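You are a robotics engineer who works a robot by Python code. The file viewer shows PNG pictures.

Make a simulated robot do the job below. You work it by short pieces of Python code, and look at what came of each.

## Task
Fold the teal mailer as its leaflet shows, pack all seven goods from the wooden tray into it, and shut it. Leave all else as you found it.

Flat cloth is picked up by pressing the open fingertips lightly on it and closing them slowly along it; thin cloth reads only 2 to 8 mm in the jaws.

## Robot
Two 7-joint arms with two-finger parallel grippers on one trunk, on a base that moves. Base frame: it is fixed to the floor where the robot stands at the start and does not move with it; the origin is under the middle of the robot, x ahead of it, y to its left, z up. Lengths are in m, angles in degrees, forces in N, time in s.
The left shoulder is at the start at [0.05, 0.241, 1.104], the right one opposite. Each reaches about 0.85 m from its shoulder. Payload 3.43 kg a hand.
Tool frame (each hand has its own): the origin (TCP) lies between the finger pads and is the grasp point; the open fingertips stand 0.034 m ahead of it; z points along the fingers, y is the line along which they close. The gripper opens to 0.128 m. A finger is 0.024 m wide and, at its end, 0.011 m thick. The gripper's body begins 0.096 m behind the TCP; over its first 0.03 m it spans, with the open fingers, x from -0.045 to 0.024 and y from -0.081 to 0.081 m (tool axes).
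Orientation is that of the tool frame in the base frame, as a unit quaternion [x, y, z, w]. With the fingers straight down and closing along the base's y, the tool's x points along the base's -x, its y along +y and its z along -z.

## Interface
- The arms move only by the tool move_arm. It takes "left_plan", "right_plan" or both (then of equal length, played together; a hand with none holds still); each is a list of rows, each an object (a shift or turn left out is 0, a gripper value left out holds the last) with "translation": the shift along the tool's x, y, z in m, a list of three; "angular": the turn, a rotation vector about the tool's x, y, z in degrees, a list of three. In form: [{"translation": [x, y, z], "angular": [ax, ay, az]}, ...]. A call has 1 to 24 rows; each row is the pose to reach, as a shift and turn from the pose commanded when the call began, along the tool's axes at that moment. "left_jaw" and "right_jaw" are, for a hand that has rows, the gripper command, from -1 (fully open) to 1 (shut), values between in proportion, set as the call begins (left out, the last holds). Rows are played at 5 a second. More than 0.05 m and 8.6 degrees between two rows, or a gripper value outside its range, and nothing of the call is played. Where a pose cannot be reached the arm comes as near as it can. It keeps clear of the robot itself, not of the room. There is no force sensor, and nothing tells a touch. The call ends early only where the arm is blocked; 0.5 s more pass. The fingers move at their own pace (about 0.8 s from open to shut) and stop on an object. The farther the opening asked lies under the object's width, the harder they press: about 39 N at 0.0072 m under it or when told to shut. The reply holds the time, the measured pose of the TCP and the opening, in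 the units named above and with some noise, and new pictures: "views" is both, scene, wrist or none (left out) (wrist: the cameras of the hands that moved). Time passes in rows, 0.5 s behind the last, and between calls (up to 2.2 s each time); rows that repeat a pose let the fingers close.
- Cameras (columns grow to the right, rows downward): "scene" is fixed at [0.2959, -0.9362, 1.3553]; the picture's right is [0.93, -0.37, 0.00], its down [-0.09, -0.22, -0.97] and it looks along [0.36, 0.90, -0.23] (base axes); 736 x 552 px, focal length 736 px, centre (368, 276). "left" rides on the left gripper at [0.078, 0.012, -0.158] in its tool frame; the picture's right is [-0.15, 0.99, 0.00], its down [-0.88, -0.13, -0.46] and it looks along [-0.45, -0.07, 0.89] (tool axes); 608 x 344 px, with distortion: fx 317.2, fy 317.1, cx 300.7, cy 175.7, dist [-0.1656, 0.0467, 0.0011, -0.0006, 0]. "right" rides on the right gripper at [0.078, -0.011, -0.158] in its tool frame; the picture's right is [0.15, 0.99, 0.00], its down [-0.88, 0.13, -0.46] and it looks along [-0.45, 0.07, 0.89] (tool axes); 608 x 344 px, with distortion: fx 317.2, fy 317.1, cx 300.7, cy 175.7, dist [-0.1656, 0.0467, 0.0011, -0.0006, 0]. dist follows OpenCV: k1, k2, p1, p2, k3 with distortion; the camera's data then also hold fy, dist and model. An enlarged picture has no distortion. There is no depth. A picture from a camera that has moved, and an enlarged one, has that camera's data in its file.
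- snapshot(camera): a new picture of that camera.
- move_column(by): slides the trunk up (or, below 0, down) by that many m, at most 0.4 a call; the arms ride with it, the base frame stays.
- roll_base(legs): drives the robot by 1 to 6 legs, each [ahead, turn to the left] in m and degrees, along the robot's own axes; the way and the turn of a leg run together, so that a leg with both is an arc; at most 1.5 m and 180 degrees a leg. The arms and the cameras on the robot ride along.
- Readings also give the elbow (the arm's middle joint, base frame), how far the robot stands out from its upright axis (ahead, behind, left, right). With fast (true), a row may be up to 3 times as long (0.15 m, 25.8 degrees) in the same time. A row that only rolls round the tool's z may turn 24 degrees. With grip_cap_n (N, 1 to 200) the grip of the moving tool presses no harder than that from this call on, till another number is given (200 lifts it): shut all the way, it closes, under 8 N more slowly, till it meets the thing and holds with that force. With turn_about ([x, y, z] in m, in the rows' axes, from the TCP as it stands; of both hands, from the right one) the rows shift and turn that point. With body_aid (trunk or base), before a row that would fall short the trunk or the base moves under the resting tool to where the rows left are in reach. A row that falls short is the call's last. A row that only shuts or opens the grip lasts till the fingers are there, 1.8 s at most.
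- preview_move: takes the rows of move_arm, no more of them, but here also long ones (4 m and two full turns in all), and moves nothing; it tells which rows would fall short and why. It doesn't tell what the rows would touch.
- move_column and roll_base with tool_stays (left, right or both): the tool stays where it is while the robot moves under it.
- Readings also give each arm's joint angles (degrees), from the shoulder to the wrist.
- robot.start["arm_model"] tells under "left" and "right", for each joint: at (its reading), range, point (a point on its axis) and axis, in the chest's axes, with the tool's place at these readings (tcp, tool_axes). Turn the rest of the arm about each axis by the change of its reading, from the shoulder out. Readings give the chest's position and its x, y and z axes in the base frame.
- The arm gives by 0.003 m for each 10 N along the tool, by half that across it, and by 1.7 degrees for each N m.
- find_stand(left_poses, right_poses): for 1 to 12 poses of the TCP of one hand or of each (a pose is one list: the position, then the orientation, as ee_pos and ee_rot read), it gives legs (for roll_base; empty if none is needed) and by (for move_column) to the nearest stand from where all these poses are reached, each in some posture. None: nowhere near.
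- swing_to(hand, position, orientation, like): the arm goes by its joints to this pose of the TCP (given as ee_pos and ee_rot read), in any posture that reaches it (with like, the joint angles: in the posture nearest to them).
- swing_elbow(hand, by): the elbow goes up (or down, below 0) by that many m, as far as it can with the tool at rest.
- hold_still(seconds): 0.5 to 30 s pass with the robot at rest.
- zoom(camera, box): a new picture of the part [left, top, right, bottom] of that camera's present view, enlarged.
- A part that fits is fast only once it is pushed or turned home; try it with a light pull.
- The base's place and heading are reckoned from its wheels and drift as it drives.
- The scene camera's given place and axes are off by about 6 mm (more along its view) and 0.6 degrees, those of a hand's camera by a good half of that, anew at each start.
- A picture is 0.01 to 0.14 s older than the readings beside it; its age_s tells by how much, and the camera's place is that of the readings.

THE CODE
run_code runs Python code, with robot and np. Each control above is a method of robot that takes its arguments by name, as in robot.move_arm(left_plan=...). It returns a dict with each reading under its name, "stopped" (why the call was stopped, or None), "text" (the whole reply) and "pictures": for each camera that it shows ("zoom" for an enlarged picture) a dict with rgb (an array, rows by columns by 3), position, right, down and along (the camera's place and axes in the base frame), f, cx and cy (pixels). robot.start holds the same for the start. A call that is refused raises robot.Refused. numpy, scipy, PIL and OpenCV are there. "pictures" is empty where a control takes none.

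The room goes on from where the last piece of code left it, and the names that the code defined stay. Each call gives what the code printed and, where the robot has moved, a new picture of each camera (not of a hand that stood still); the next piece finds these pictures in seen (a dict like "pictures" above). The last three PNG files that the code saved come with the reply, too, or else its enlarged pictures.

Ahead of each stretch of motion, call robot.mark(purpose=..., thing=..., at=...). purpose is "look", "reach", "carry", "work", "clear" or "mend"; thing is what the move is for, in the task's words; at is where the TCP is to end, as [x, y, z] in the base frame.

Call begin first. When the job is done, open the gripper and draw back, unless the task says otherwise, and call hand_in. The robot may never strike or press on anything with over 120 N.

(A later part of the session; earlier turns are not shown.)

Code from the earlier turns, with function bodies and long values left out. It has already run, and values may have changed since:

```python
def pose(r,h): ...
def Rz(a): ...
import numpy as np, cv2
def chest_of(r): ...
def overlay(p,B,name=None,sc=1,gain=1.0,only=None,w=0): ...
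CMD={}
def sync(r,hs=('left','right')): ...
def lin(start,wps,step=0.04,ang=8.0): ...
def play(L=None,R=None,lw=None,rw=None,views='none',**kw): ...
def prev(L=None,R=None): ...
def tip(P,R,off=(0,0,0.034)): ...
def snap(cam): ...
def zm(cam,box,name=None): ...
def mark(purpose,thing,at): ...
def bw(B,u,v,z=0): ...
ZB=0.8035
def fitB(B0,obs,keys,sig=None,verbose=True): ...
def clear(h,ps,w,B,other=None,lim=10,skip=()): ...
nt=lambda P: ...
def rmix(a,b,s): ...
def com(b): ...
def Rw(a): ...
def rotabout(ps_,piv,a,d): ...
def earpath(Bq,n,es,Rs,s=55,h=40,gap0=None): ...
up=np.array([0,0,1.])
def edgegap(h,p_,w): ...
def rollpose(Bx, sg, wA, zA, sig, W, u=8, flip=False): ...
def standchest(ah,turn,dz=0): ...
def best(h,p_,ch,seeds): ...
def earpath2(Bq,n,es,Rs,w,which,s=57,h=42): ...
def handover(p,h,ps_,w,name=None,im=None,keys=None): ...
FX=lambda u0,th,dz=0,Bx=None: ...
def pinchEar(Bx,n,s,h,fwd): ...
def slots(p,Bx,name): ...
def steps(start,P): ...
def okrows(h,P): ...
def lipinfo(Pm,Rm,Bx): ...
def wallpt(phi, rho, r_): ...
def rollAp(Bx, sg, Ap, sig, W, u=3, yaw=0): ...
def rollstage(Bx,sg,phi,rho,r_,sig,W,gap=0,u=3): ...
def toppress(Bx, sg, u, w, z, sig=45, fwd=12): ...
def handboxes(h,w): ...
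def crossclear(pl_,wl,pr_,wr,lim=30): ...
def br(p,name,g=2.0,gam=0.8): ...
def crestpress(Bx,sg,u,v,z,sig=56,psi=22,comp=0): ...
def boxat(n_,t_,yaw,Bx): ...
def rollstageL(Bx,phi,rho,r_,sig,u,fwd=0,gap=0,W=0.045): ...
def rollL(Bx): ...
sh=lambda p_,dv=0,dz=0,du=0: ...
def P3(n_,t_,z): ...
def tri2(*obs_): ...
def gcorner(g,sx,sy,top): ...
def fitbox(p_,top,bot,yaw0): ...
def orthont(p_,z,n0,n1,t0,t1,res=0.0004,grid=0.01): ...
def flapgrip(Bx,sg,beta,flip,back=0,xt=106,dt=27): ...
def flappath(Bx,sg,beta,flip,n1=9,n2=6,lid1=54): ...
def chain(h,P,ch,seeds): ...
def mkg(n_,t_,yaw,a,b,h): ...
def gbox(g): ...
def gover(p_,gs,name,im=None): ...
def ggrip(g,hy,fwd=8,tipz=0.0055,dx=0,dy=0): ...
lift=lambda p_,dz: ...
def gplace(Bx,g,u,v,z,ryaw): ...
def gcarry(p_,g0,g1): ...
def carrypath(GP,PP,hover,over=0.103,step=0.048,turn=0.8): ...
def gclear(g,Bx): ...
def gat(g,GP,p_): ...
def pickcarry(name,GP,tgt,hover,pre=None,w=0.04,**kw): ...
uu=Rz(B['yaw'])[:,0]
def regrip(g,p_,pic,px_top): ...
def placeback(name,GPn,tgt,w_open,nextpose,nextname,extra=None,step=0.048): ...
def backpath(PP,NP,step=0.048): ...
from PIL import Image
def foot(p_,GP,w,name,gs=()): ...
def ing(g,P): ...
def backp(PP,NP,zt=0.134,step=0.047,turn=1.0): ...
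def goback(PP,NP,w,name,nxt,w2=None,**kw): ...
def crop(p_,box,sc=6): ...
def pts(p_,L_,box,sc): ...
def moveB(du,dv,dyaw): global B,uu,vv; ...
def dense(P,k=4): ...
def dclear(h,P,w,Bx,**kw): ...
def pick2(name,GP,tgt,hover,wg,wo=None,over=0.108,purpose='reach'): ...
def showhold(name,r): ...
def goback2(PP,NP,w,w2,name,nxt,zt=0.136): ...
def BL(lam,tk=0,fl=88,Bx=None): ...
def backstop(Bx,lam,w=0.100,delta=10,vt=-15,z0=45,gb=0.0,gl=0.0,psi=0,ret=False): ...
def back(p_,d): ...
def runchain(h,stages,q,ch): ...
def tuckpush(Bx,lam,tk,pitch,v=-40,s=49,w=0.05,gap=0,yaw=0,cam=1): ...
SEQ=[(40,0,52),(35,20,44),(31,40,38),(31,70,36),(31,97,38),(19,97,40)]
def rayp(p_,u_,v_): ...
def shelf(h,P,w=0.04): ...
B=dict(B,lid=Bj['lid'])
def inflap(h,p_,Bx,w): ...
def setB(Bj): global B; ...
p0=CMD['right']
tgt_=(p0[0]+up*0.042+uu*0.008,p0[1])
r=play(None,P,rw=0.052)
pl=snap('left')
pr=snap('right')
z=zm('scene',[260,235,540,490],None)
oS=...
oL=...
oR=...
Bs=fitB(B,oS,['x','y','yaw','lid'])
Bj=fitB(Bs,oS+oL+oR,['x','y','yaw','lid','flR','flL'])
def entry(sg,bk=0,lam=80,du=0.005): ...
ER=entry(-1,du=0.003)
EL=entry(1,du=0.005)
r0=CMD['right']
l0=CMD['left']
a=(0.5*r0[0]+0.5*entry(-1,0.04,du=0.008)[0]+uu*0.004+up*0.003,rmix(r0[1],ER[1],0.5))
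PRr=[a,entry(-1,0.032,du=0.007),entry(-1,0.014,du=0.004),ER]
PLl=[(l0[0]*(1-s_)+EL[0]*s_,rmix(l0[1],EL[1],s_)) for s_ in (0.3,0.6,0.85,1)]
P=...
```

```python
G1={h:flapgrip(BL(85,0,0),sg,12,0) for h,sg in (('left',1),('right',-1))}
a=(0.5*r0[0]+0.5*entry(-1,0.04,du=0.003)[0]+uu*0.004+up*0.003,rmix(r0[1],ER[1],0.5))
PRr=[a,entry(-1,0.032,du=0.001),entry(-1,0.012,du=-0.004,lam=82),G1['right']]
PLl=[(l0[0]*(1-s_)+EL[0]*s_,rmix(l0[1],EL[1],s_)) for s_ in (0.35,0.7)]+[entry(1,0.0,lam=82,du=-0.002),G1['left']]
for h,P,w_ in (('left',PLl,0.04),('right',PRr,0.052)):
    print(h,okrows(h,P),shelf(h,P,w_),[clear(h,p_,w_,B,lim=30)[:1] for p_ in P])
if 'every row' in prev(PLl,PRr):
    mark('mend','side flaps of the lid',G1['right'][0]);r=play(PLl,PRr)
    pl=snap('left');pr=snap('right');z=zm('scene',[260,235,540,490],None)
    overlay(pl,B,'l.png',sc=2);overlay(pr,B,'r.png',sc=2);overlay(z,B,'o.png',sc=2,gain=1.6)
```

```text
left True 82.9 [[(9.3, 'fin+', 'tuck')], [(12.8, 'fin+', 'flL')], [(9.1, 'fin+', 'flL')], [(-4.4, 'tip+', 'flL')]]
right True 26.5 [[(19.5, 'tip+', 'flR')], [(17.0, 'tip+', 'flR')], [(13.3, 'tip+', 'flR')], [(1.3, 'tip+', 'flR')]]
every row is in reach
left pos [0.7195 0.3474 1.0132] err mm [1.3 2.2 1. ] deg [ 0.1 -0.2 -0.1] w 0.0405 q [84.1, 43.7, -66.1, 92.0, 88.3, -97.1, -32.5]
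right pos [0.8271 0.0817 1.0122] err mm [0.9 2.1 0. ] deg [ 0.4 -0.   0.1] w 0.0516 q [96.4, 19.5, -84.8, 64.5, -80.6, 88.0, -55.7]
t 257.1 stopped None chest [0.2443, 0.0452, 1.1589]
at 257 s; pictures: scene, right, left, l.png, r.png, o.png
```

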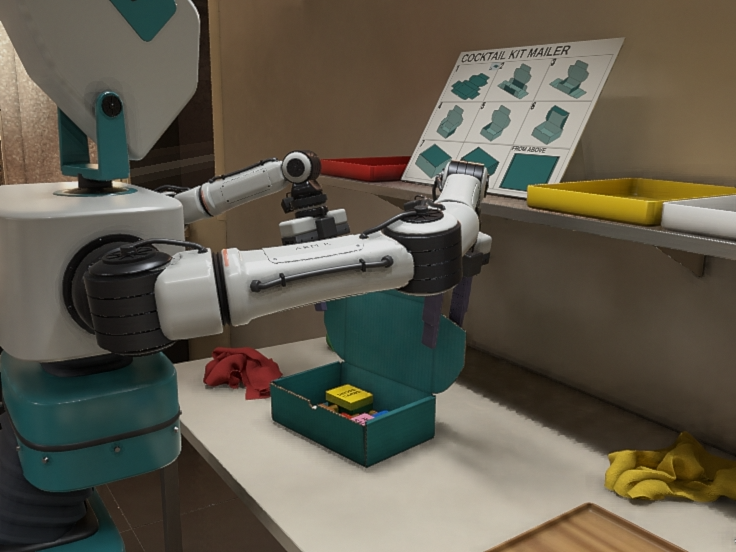

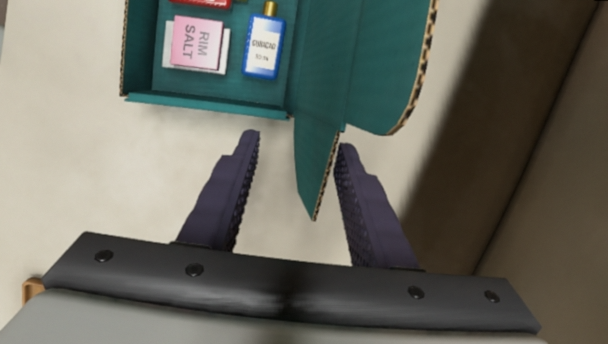

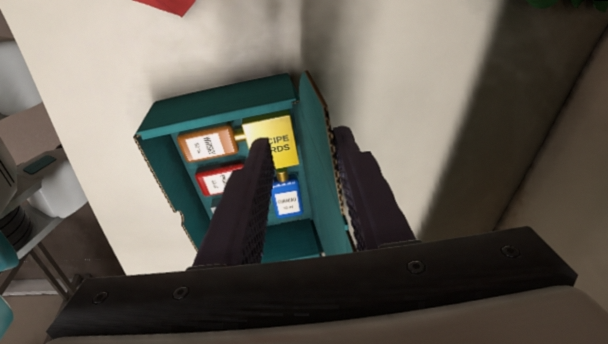

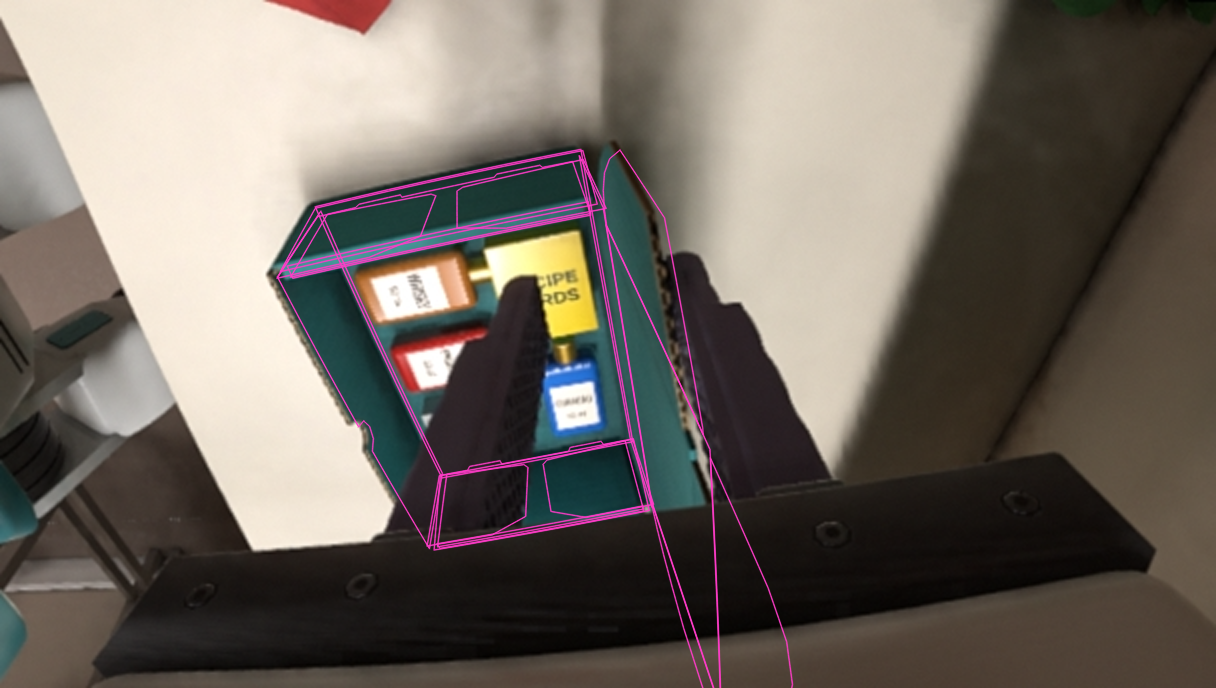

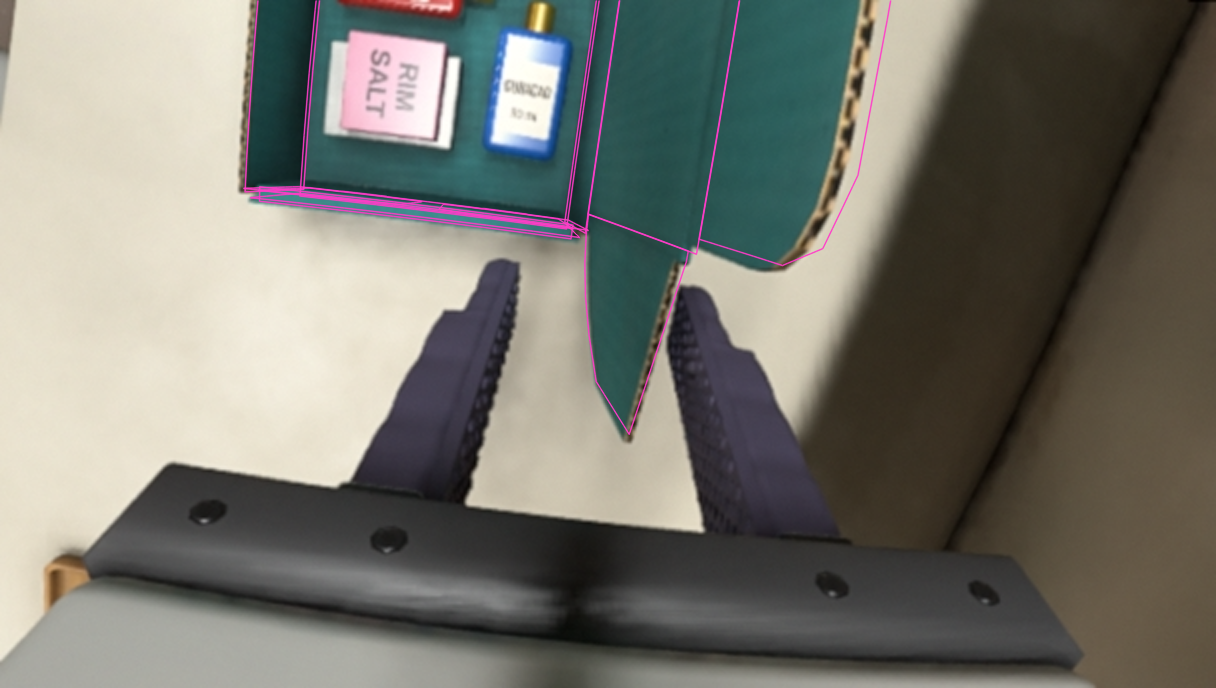

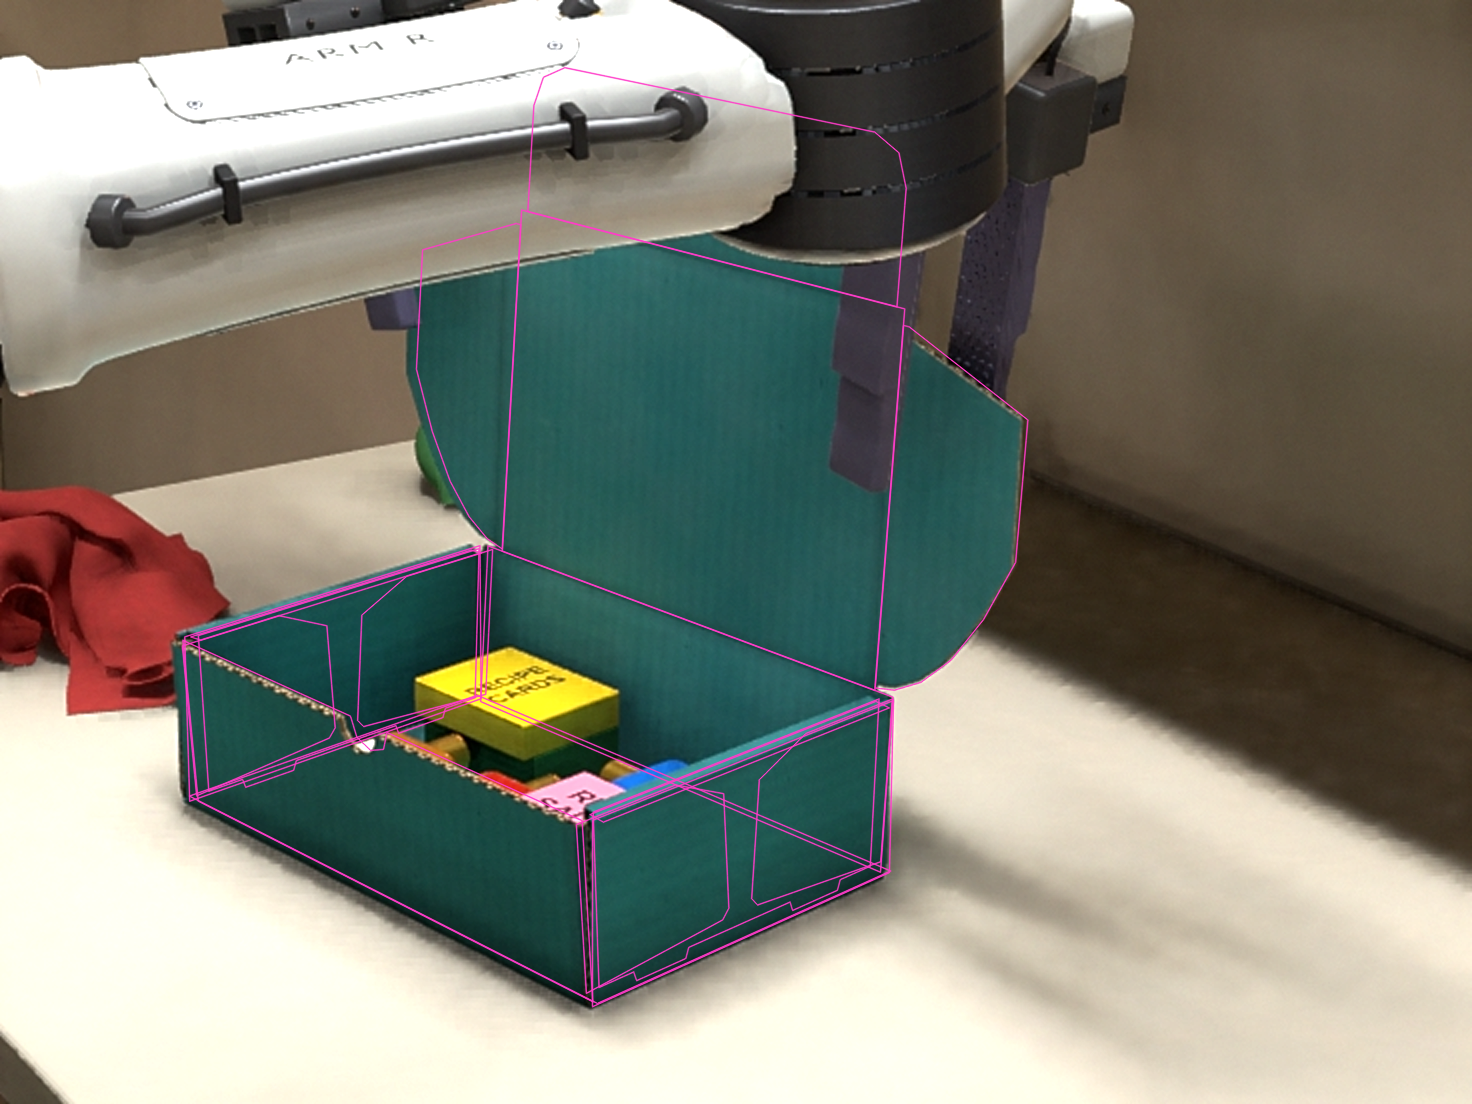

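```python
def Bat(n_,t_,yaw): 
    P=P3(n_,t_,ZB);return dict(B,x=P[0],y=P[1],yaw=yaw)
def mixB(B0,B1,s_): return dict(B0,**{k:B0[k]*(1-s_)+B1[k]*s_ for k in ('x','y','yaw')})
def foldplan(B0,B1,lamend,n1=12,n2=5,phi=92):
    S=[]
    for s_ in np.linspace(0,1,n1+1)[1:]:
        b=mixB(B0,B1,0.7*s_*s_);S.append(BL(85-6*s_*s_,0,phi*s_,Bx=b))
    for s_ in np.linspace(0,1,n2+1)[1:]:
        b=mixB(B0,B1,0.7+0.3*s_);S.append(BL(79+(lamend-79)*s_,0,phi,Bx=b))
    return S
qR=np.array(r['right_joint angles']);qL=np.array(r['left_joint angles']);ch=chest_of(r)
for n_,t_,yw in [(0.755,0.02,11),(0.775,0.02,11),(0.775,0.03,4),(0.775,0.0,11),(0.79,0.03,8)]:
    B1=Bat(n_,t_,yw);S=foldplan(B,B1,52)
    FR=[flapgrip(b,-1,12,0) for b in S];FL=[flapgrip(b,1,12,0) for b in S]+[flapgrip(BL(l_,0,92,Bx=B1),1,12,0) for l_ in (46,40)]
    bs=backstop(B1,40);v1=Rz(yw)[:,1]
    TPp=[tuckpush(B1,l_,t2,pt_,yaw=-30) for l_,t2,pt_ in SEQ]
    o1=back(FR[-1],0.042);o2=(o1[0]-v1*0.06,rmix(o1[1],bs[1],0.2))
    print(n_,t_,yw,'shelf',shelf('right',FR,0.003),shelf('left',FL,0.003))
    print('  R',runchain('right',[('flap',FR),('out',[o1]),('bs',lin(o1,[o2,(bs[0]-v1*0.13,bs[1]),bs])),('roll',[backstop(B1,l_) for l_ in (30,20,10,0)])],qR,ch))
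    print('  L',runchain('left',[('flap',FL),('out',[back(FL[-1],0.042)]),('tk0',lin(back(FL[-1],0.042),[TPp[0]])),('tk',lin(TPp[0],TPp[1:]))],qL,ch))
```

```text
0.755 0.02 11 shelf 43.8 102.6
  R [('flap', 15, np.float64(0.0), [101, 27, -110, 129, -140, 87, 113]), ('out', 9, np.float64(0.0), [108, 25, -110, 135, -134, 90, 117]), ('bs', 1, np.float64(0.0), [56, 25, -65, 53, -36, 64, -44]), ('roll', 49, np.float64(0.0), [50, 27, -59, 59, -42, 63, -80])]
  L [('flap', 6, np.float64(0.0), [58, 42, -87, 138, -2, -96, 89]), ('out', 0, np.float64(7.0), [83, 36, -110, 144, 9, -104, 110]), ('tk0', 0, np.float64(17.9), [103, 30, -91, 132, 65, -76, -12]), ('tk', 0, np.float64(1.6), [55, 33, -90, 136, 9, -80, -18])]
0.775 0.02 11 shelf 43.7 102.5
  R [('flap', 19, np.float64(0.0), [100, 27, -109, 125, -141, 85, 109]), ('out', 12, np.float64(0.0), [106, 27, -109, 132, -135, 88, 113]), ('bs', 5, np.float64(0.0), [59, 20, -66, 44, -34, 68, -47]), ('roll', 44, np.float64(0.0), [53, 23, -61, 51, -39, 66, -82])]
  L [('flap', 9, np.float64(0.0), [59, 42, -86, 135, 0, -93, 89]), ('out', 2, np.float64(0.0), [52, 40, -78, 142, -3, -101, 82]), ('tk0', 0, np.float64(1.6), [101, 30, -90, 129, 64, -76, -16]), ('tk', 3, np.float64(0.0), [54, 34, -87, 133, 11, -77, -22])]
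0.775 0.03 4 shelf 43.8 102.4
  R [('flap', 21, np.float64(0.0), [105, 18, -113, 123, -134, 89, 121]), ('out', 16, np.float64(0.0), [112, 16, -112, 128, -126, 91, 126]), ('bs', 2, np.float64(0.0), [52, 26, -60, 59, -41, 56, -39]), ('roll', 49, np.float64(0.0), [46, 27, -54, 65, -47, 55, -75])]
  L [('flap', 9, np.float64(0.0), [55, 50, -79, 135, 2, -78, 81]), ('out', 1, np.float64(0.0), [50, 52, -74, 143, 2, -85, 79]), ('tk0', 0, np.float64(3.2), [95, 38, -85, 131, 66, -73, -30]), ('tk', 0, np.float64(0.4), [50, 43, -80, 136, 16, -66, -33])]
0.775 0.0 11 shelf 43.7 102.5
  R [('flap', 16, np.float64(0.0), [98, 32, -108, 128, -143, 84, 106]), ('out', 10, np.float64(0.0), [104, 32, -107, 134, -137, 88, 110]), ('bs', 5, np.float64(0.0), [60, 22, -67, 43, -33, 70, -47]), ('roll', 44, np.float64(0.0), [53, 25, -61, 51, -38, 68, -83])]
  L [('flap', 11, np.float64(0.0), [62, 37, -88, 133, 1, -96, 90]), ('out', 4, np.float64(0.0), [54, 36, -80, 140, -3, -104, 83]), ('tk0', 2, np.float64(0.0), [102, 26, -91, 126, 64, -75, -14]), ('tk', 5, np.float64(0.0), [57, 29, -89, 131, 11, -79, -19])]
0.79 0.03 8 shelf 43.7 102.4
  R [('flap', 23, np.float64(0.0), [102, 23, -111, 121, -138, 85, 113]), ('out', 17, np.float64(0.0), [108, 21, -110, 127, -132, 88, 117]), ('bs', 7, np.float64(0.0), [59, 19, -64, 43, -36, 65, -45]), ('roll', 43, np.float64(0.0), [53, 22, -59, 51, -41, 63, -81])]
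  L [('flap', 11, np.float64(0.0), [57, 46, -81, 133, 2, -84, 84]), ('out', 3, np.float64(0.0), [52, 47, -76, 141, 1, -91, 81]), ('tk0', 1, np.float64(0.0), [96, 35, -86, 128, 65, -74, -26]), ('tk', 3, np.float64(0.0), [52, 39, -82, 133, 15, -70, -29])]
at 257 s; pictures: none, as the robot has not moved
```

```python
mark('work','side flaps of the lid',G1['right'][0])
r=play([CMD['left']],[CMD['right']],lw=0,rw=0,grip_cap_n=25)
pl=snap('left');pr=snap('right');z=zm('scene',[260,235,540,490],None)
Bp=BL(85,0,0)
overlay(pl,Bp,'l.png',sc=2);overlay(pr,Bp,'r.png',sc=2);overlay(z,Bp,'o.png',sc=2,gain=1.6)
```

```text
left pos [0.7181 0.3454 1.013 ] err mm [-0.1  0.2  0.8] deg [ 0.  -0.   0.1] w 0.0021 q [84.1, 43.7, -66.0, 92.0, 88.5, -97.2, -32.3]
right pos [0.8268 0.0815 1.0122] err mm [0.6 1.9 0. ] deg [0.1 0.3 0. ] w 0.0018 q [96.4, 19.3, -84.8, 64.0, -80.4, 88.4, -56.0]
t 259.7 stopped None chest [0.2442, 0.0451, 1.1589]
at 260 s; pictures: scene, right, left, l.png, r.png, o.png
```

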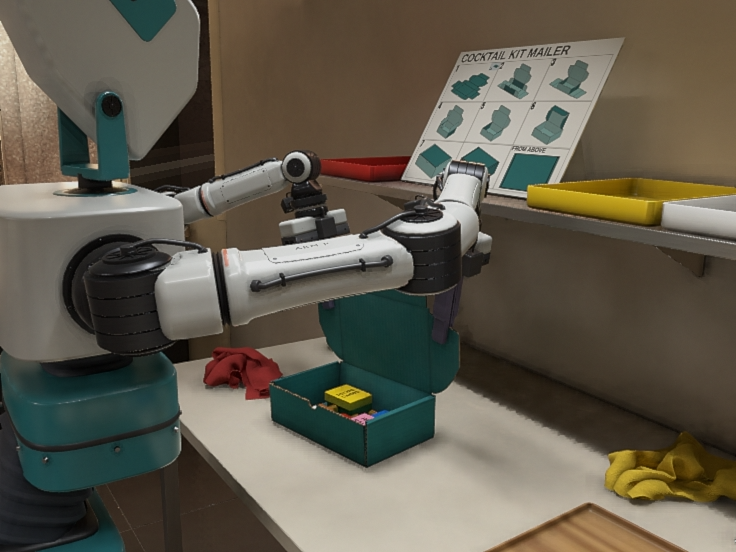

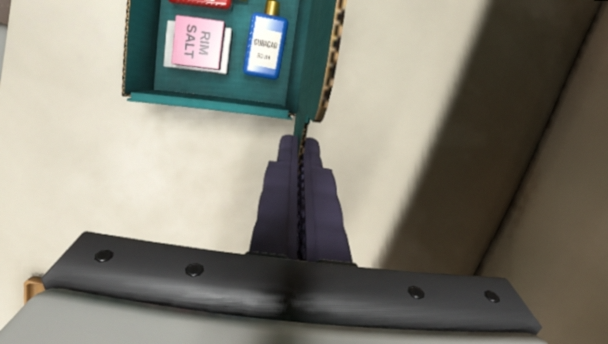

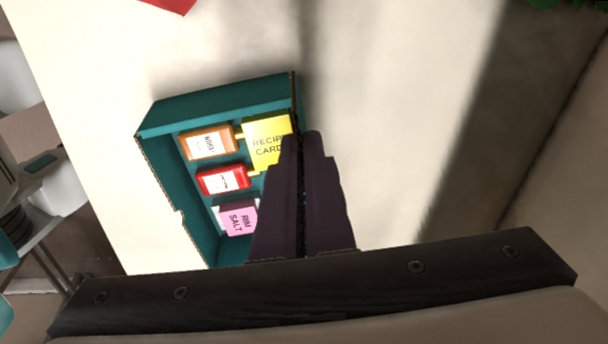

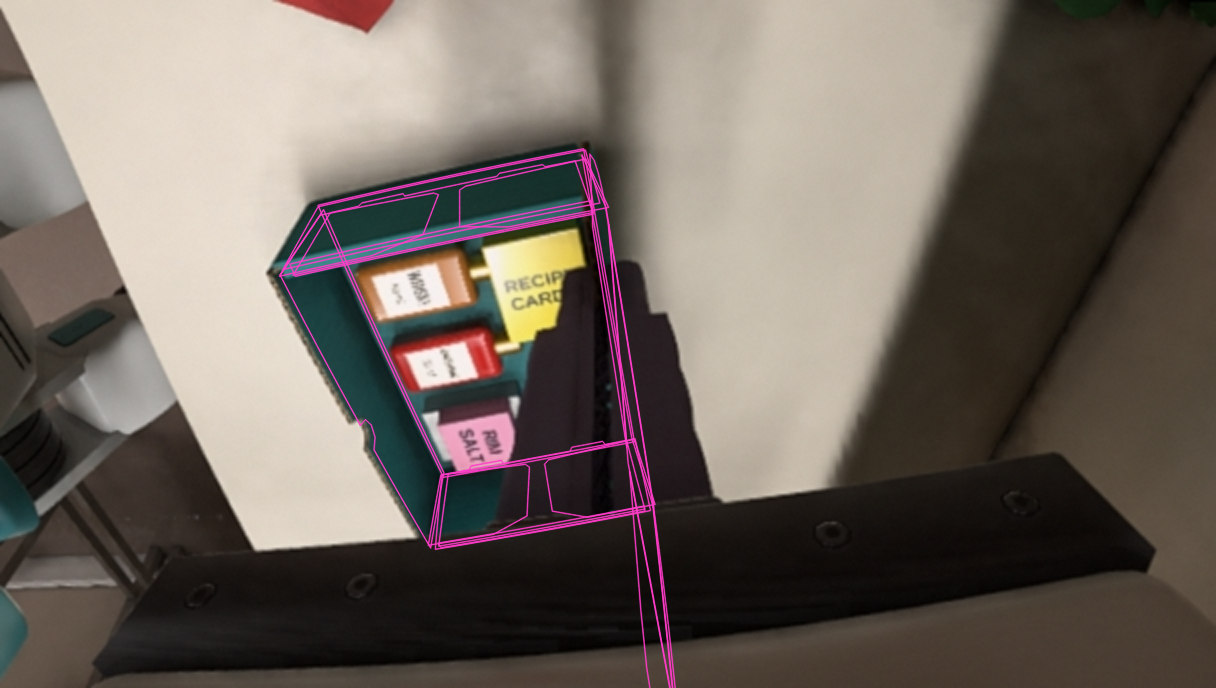

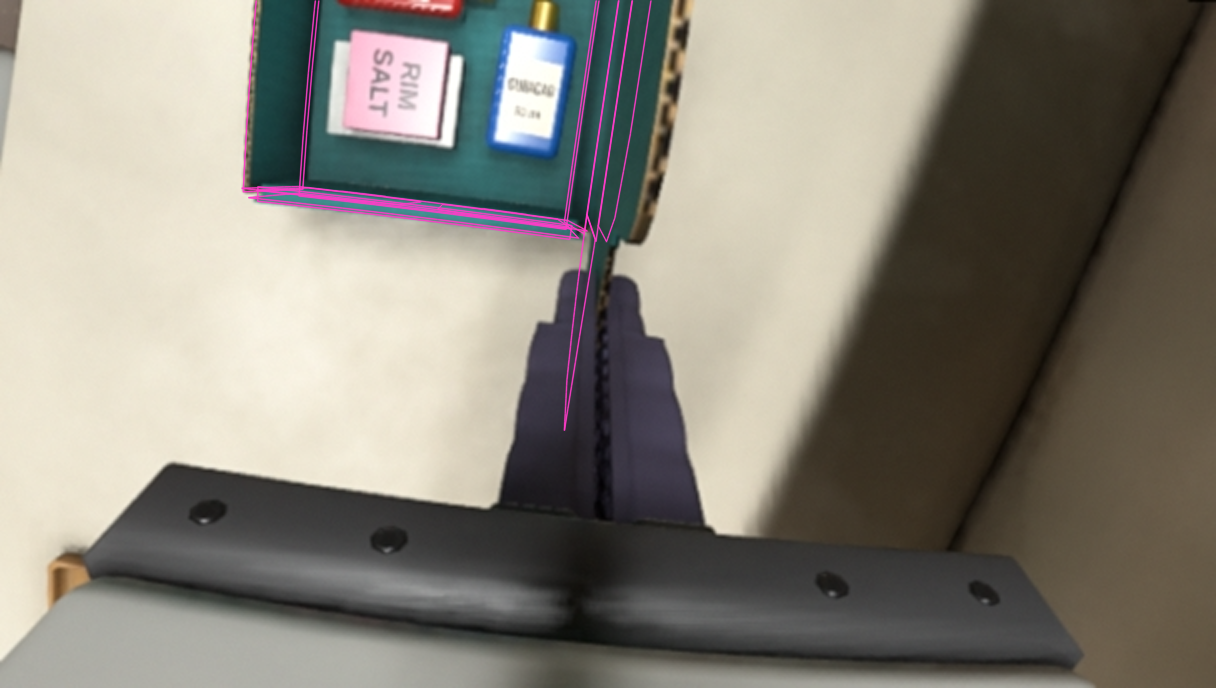

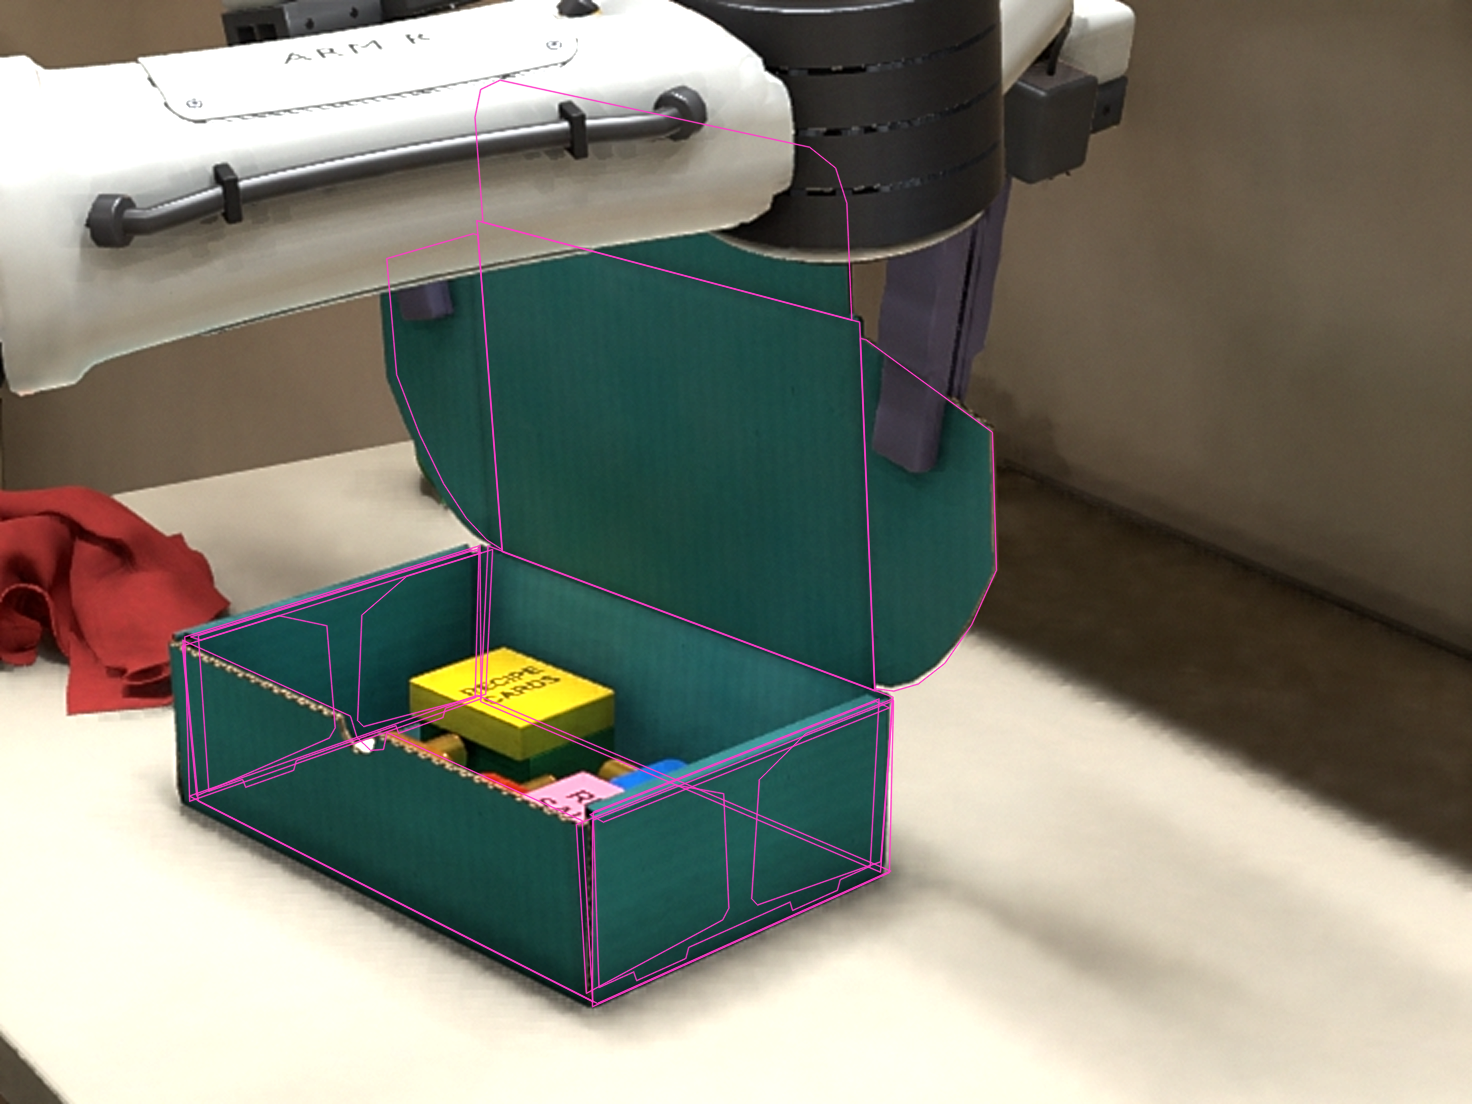

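```python
B1=Bat(0.790,-0.003,11.4)
S=foldplan(B,B1,52,n1=14,n2=5)
FR=[flapgrip(b,-1,12,0) for b in S];FL=[flapgrip(b,1,12,0) for b in S]
print(okrows('right',FR[:14]),okrows('left',FL[:14]),shelf('right',FR,0.003),shelf('left',FL,0.003))
print(min([crossclear(a_,0.003,b_,0.003,100) or [(99,)] for a_,b_ in zip(FL,FR)])[0])
for h,F_,sk in (('right',FR,('flR',)),('left',FL,('flL',))): print(h,min([clear(h,p_,0.003,b,lim=30,skip=sk)[:1] or [(99,)] for p_,b in zip(F_,S)]))
t_=prev(FL,FR)
if 'every row' in t_ and okrows('right',FR[:14]) and okrows('left',FL[:14]):
    mark('work','side flaps of the lid',FR[13][0]);r=play(FL[:14],FR[:14])
    pl=snap('left');pr=snap('right');z=zm('scene',[270,235,550,490],None)
    overlay(pl,S[13],'l.png',sc=2);overlay(pr,S[13],'r.png',sc=2);overlay(z,S[13],'o.png',sc=2,gain=1.6)
```

```text
True True 42.3 101.5
(76.9, 'lbody', 'rbody')
right [(13.4, 'tip-', 'lid')]
left [(13.3, 'tip-', 'lid')]
every row is in reach
left pos [0.7467 0.2784 1.0047] err mm [-3.7  4.9  1. ] deg [ 0.2 -0.1  0.6] w 0.0021 q [82.0, 30.4, -69.2, 101.0, 63.6, -100.2, 69.2]
right pos [0.8052 0.0635 1.0035] err mm [ 0.1 -0.5 -0.2] deg [ 0.1 -0.5 -0.5] w 0.0019 q [100.2, 27.0, -93.0, 95.1, -102.2, 81.4, 68.5]
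t 262.9 stopped None chest [0.244, 0.0437, 1.1633]
at 263 s; pictures: scene, right, left, l.png, r.png, o.png
```

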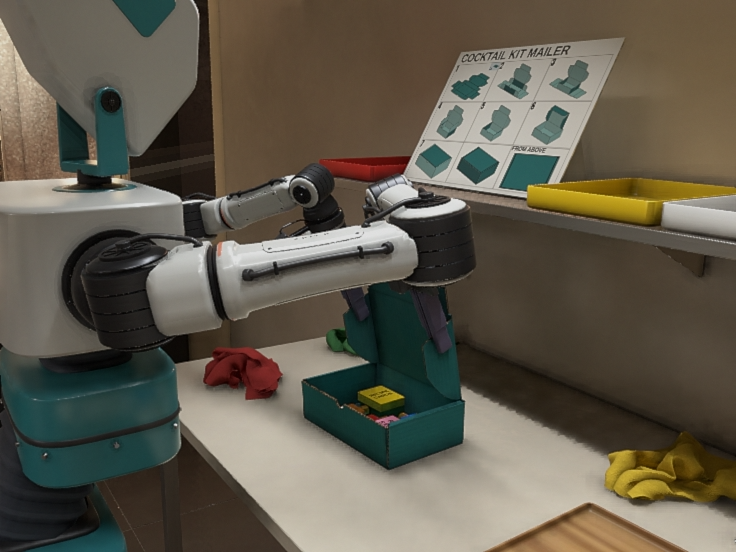

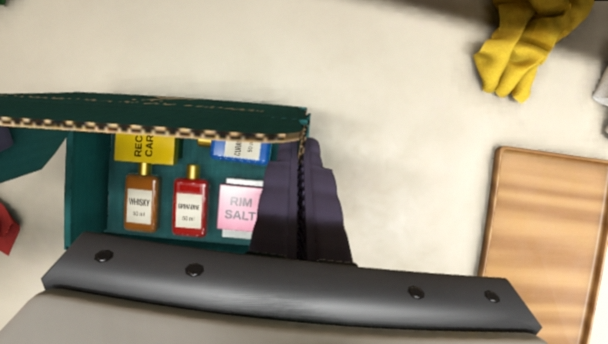

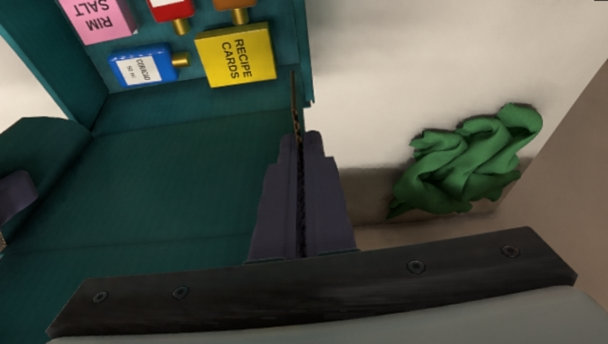

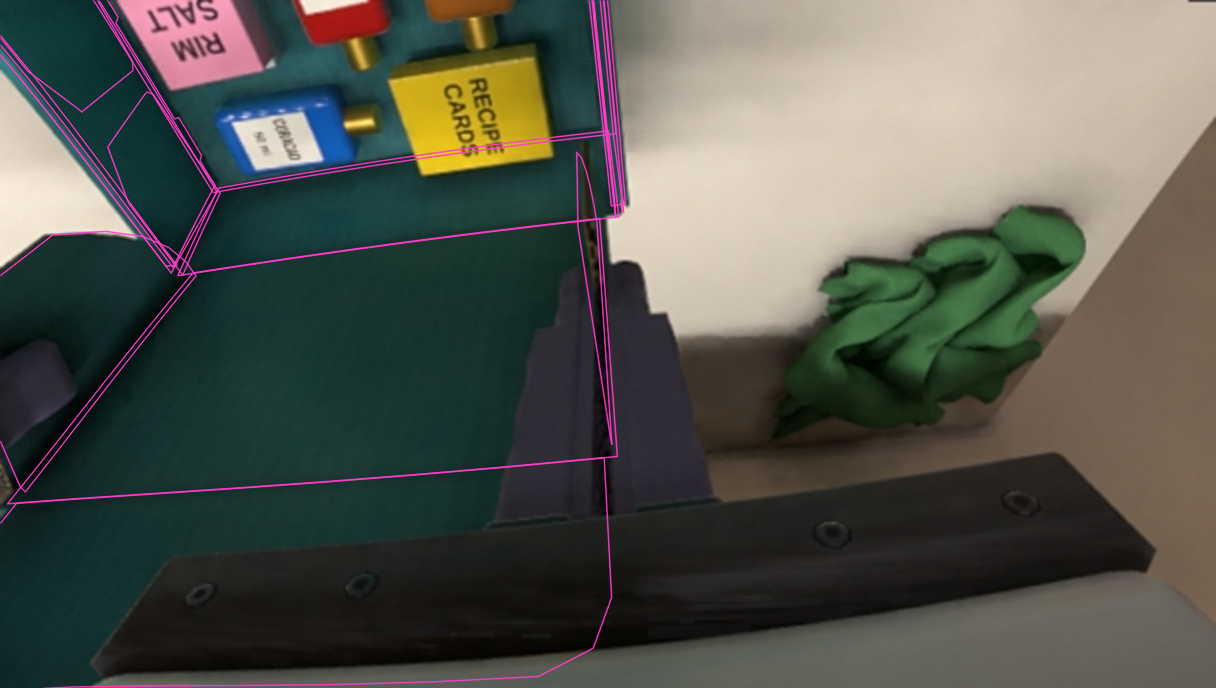

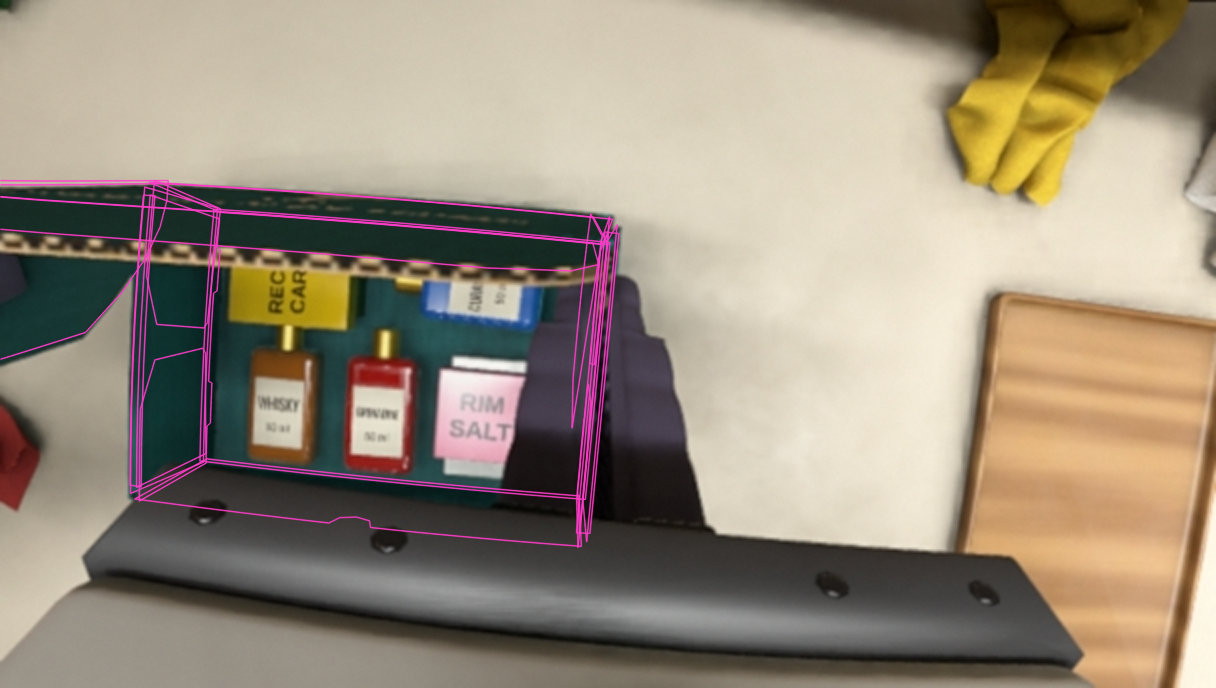

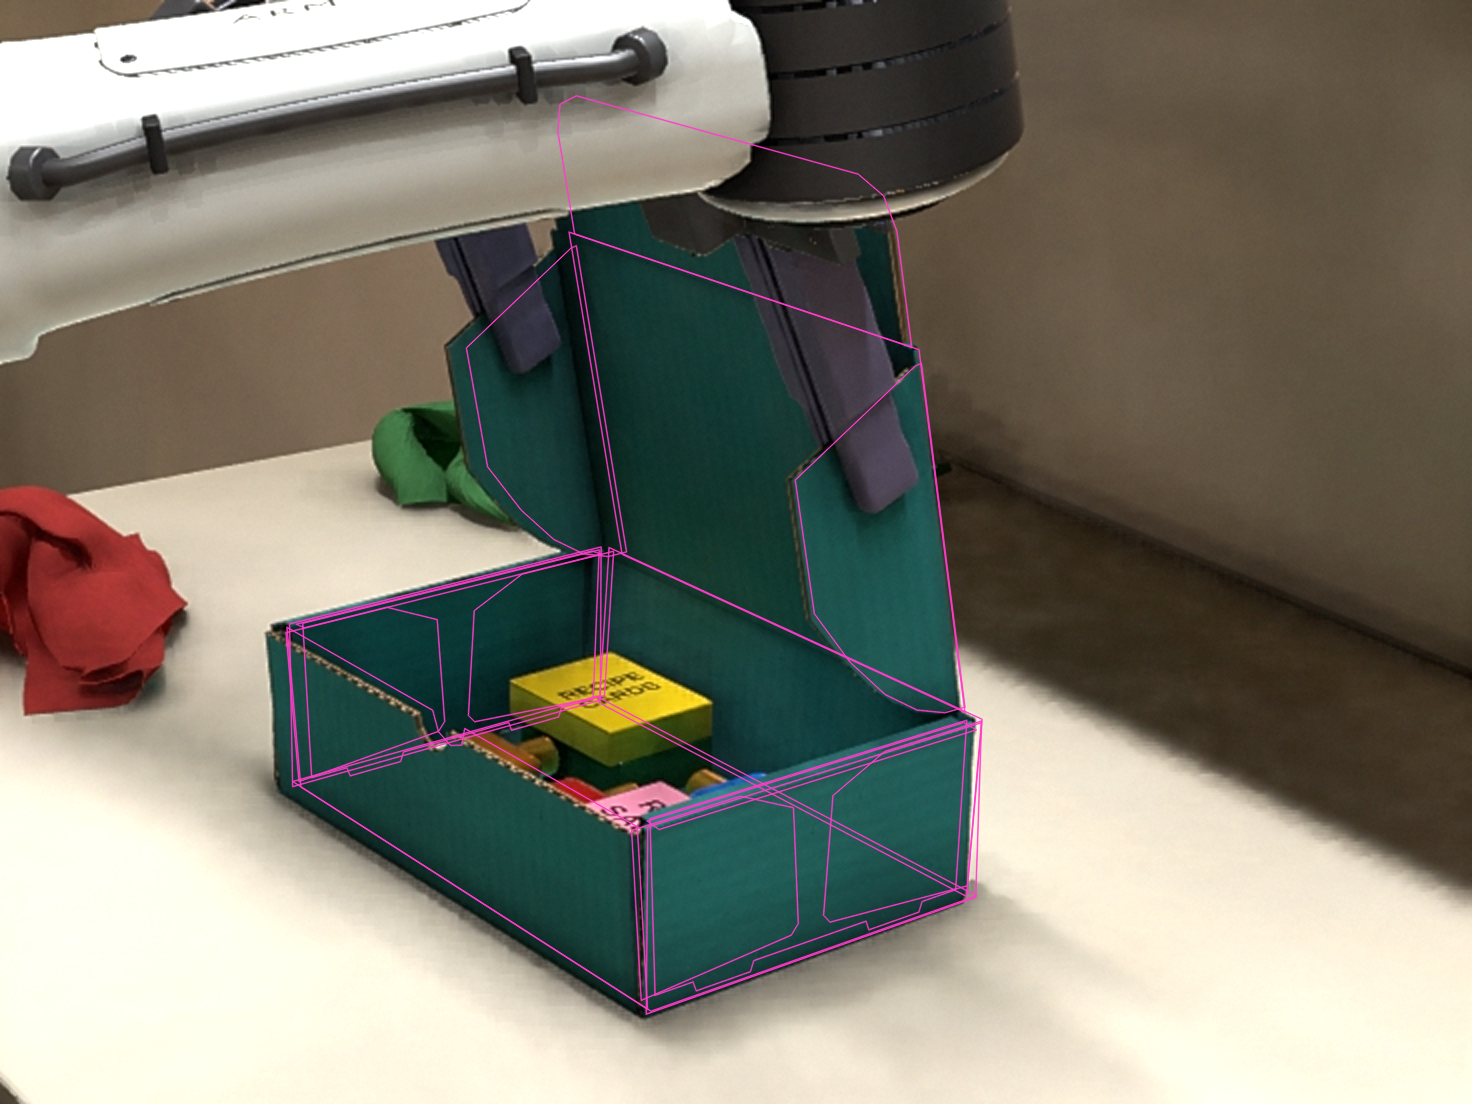

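```python
v1=Rz(B1['yaw'])[:,1];u1=Rz(B1['yaw'])[:,0]
sv_=lambda p_,d:(p_[0]+v1*d,p_[1])
PL_=[sv_(p_,0.0018) for p_ in FL[14:]];PR_=[sv_(p_,-0.0018) for p_ in FR[14:]]
if 'every row' in prev(PL_,PR_) and okrows('left',PL_) and okrows('right',PR_):
    mark('work','lid of the teal mailer',PR_[-1][0]);r=play(PL_,PR_)
    pl=snap('left');pr=snap('right');z=zm('scene',[280,260,530,490],None)
    overlay(pl,S[-1],'l.png',sc=2,gain=1.4);overlay(pr,S[-1],'r.png',sc=2);overlay(z,S[-1],'o.png',sc=2,gain=1.6)
```

```text
every row is in reach
left pos [0.725  0.2575 0.9635] err mm [-0.9  2.2  1.1] deg [ 0.1 -0.8  0.2] w 0.0021 q [73.4, 36.7, -83.2, 126.0, 26.6, -92.5, 86.9]
right pos [0.7704 0.0406 0.9627] err mm [1.  1.1 0.3] deg [ 0.5 -0.8  0. ] w 0.0019 q [94.5, 34.1, -105.2, 125.0, -145.7, 82.8, 102.3]
t 264.2 stopped None chest [0.2434, 0.0439, 1.1628]
at 264 s; pictures: scene, right, left, l.png, r.png, o.png
```

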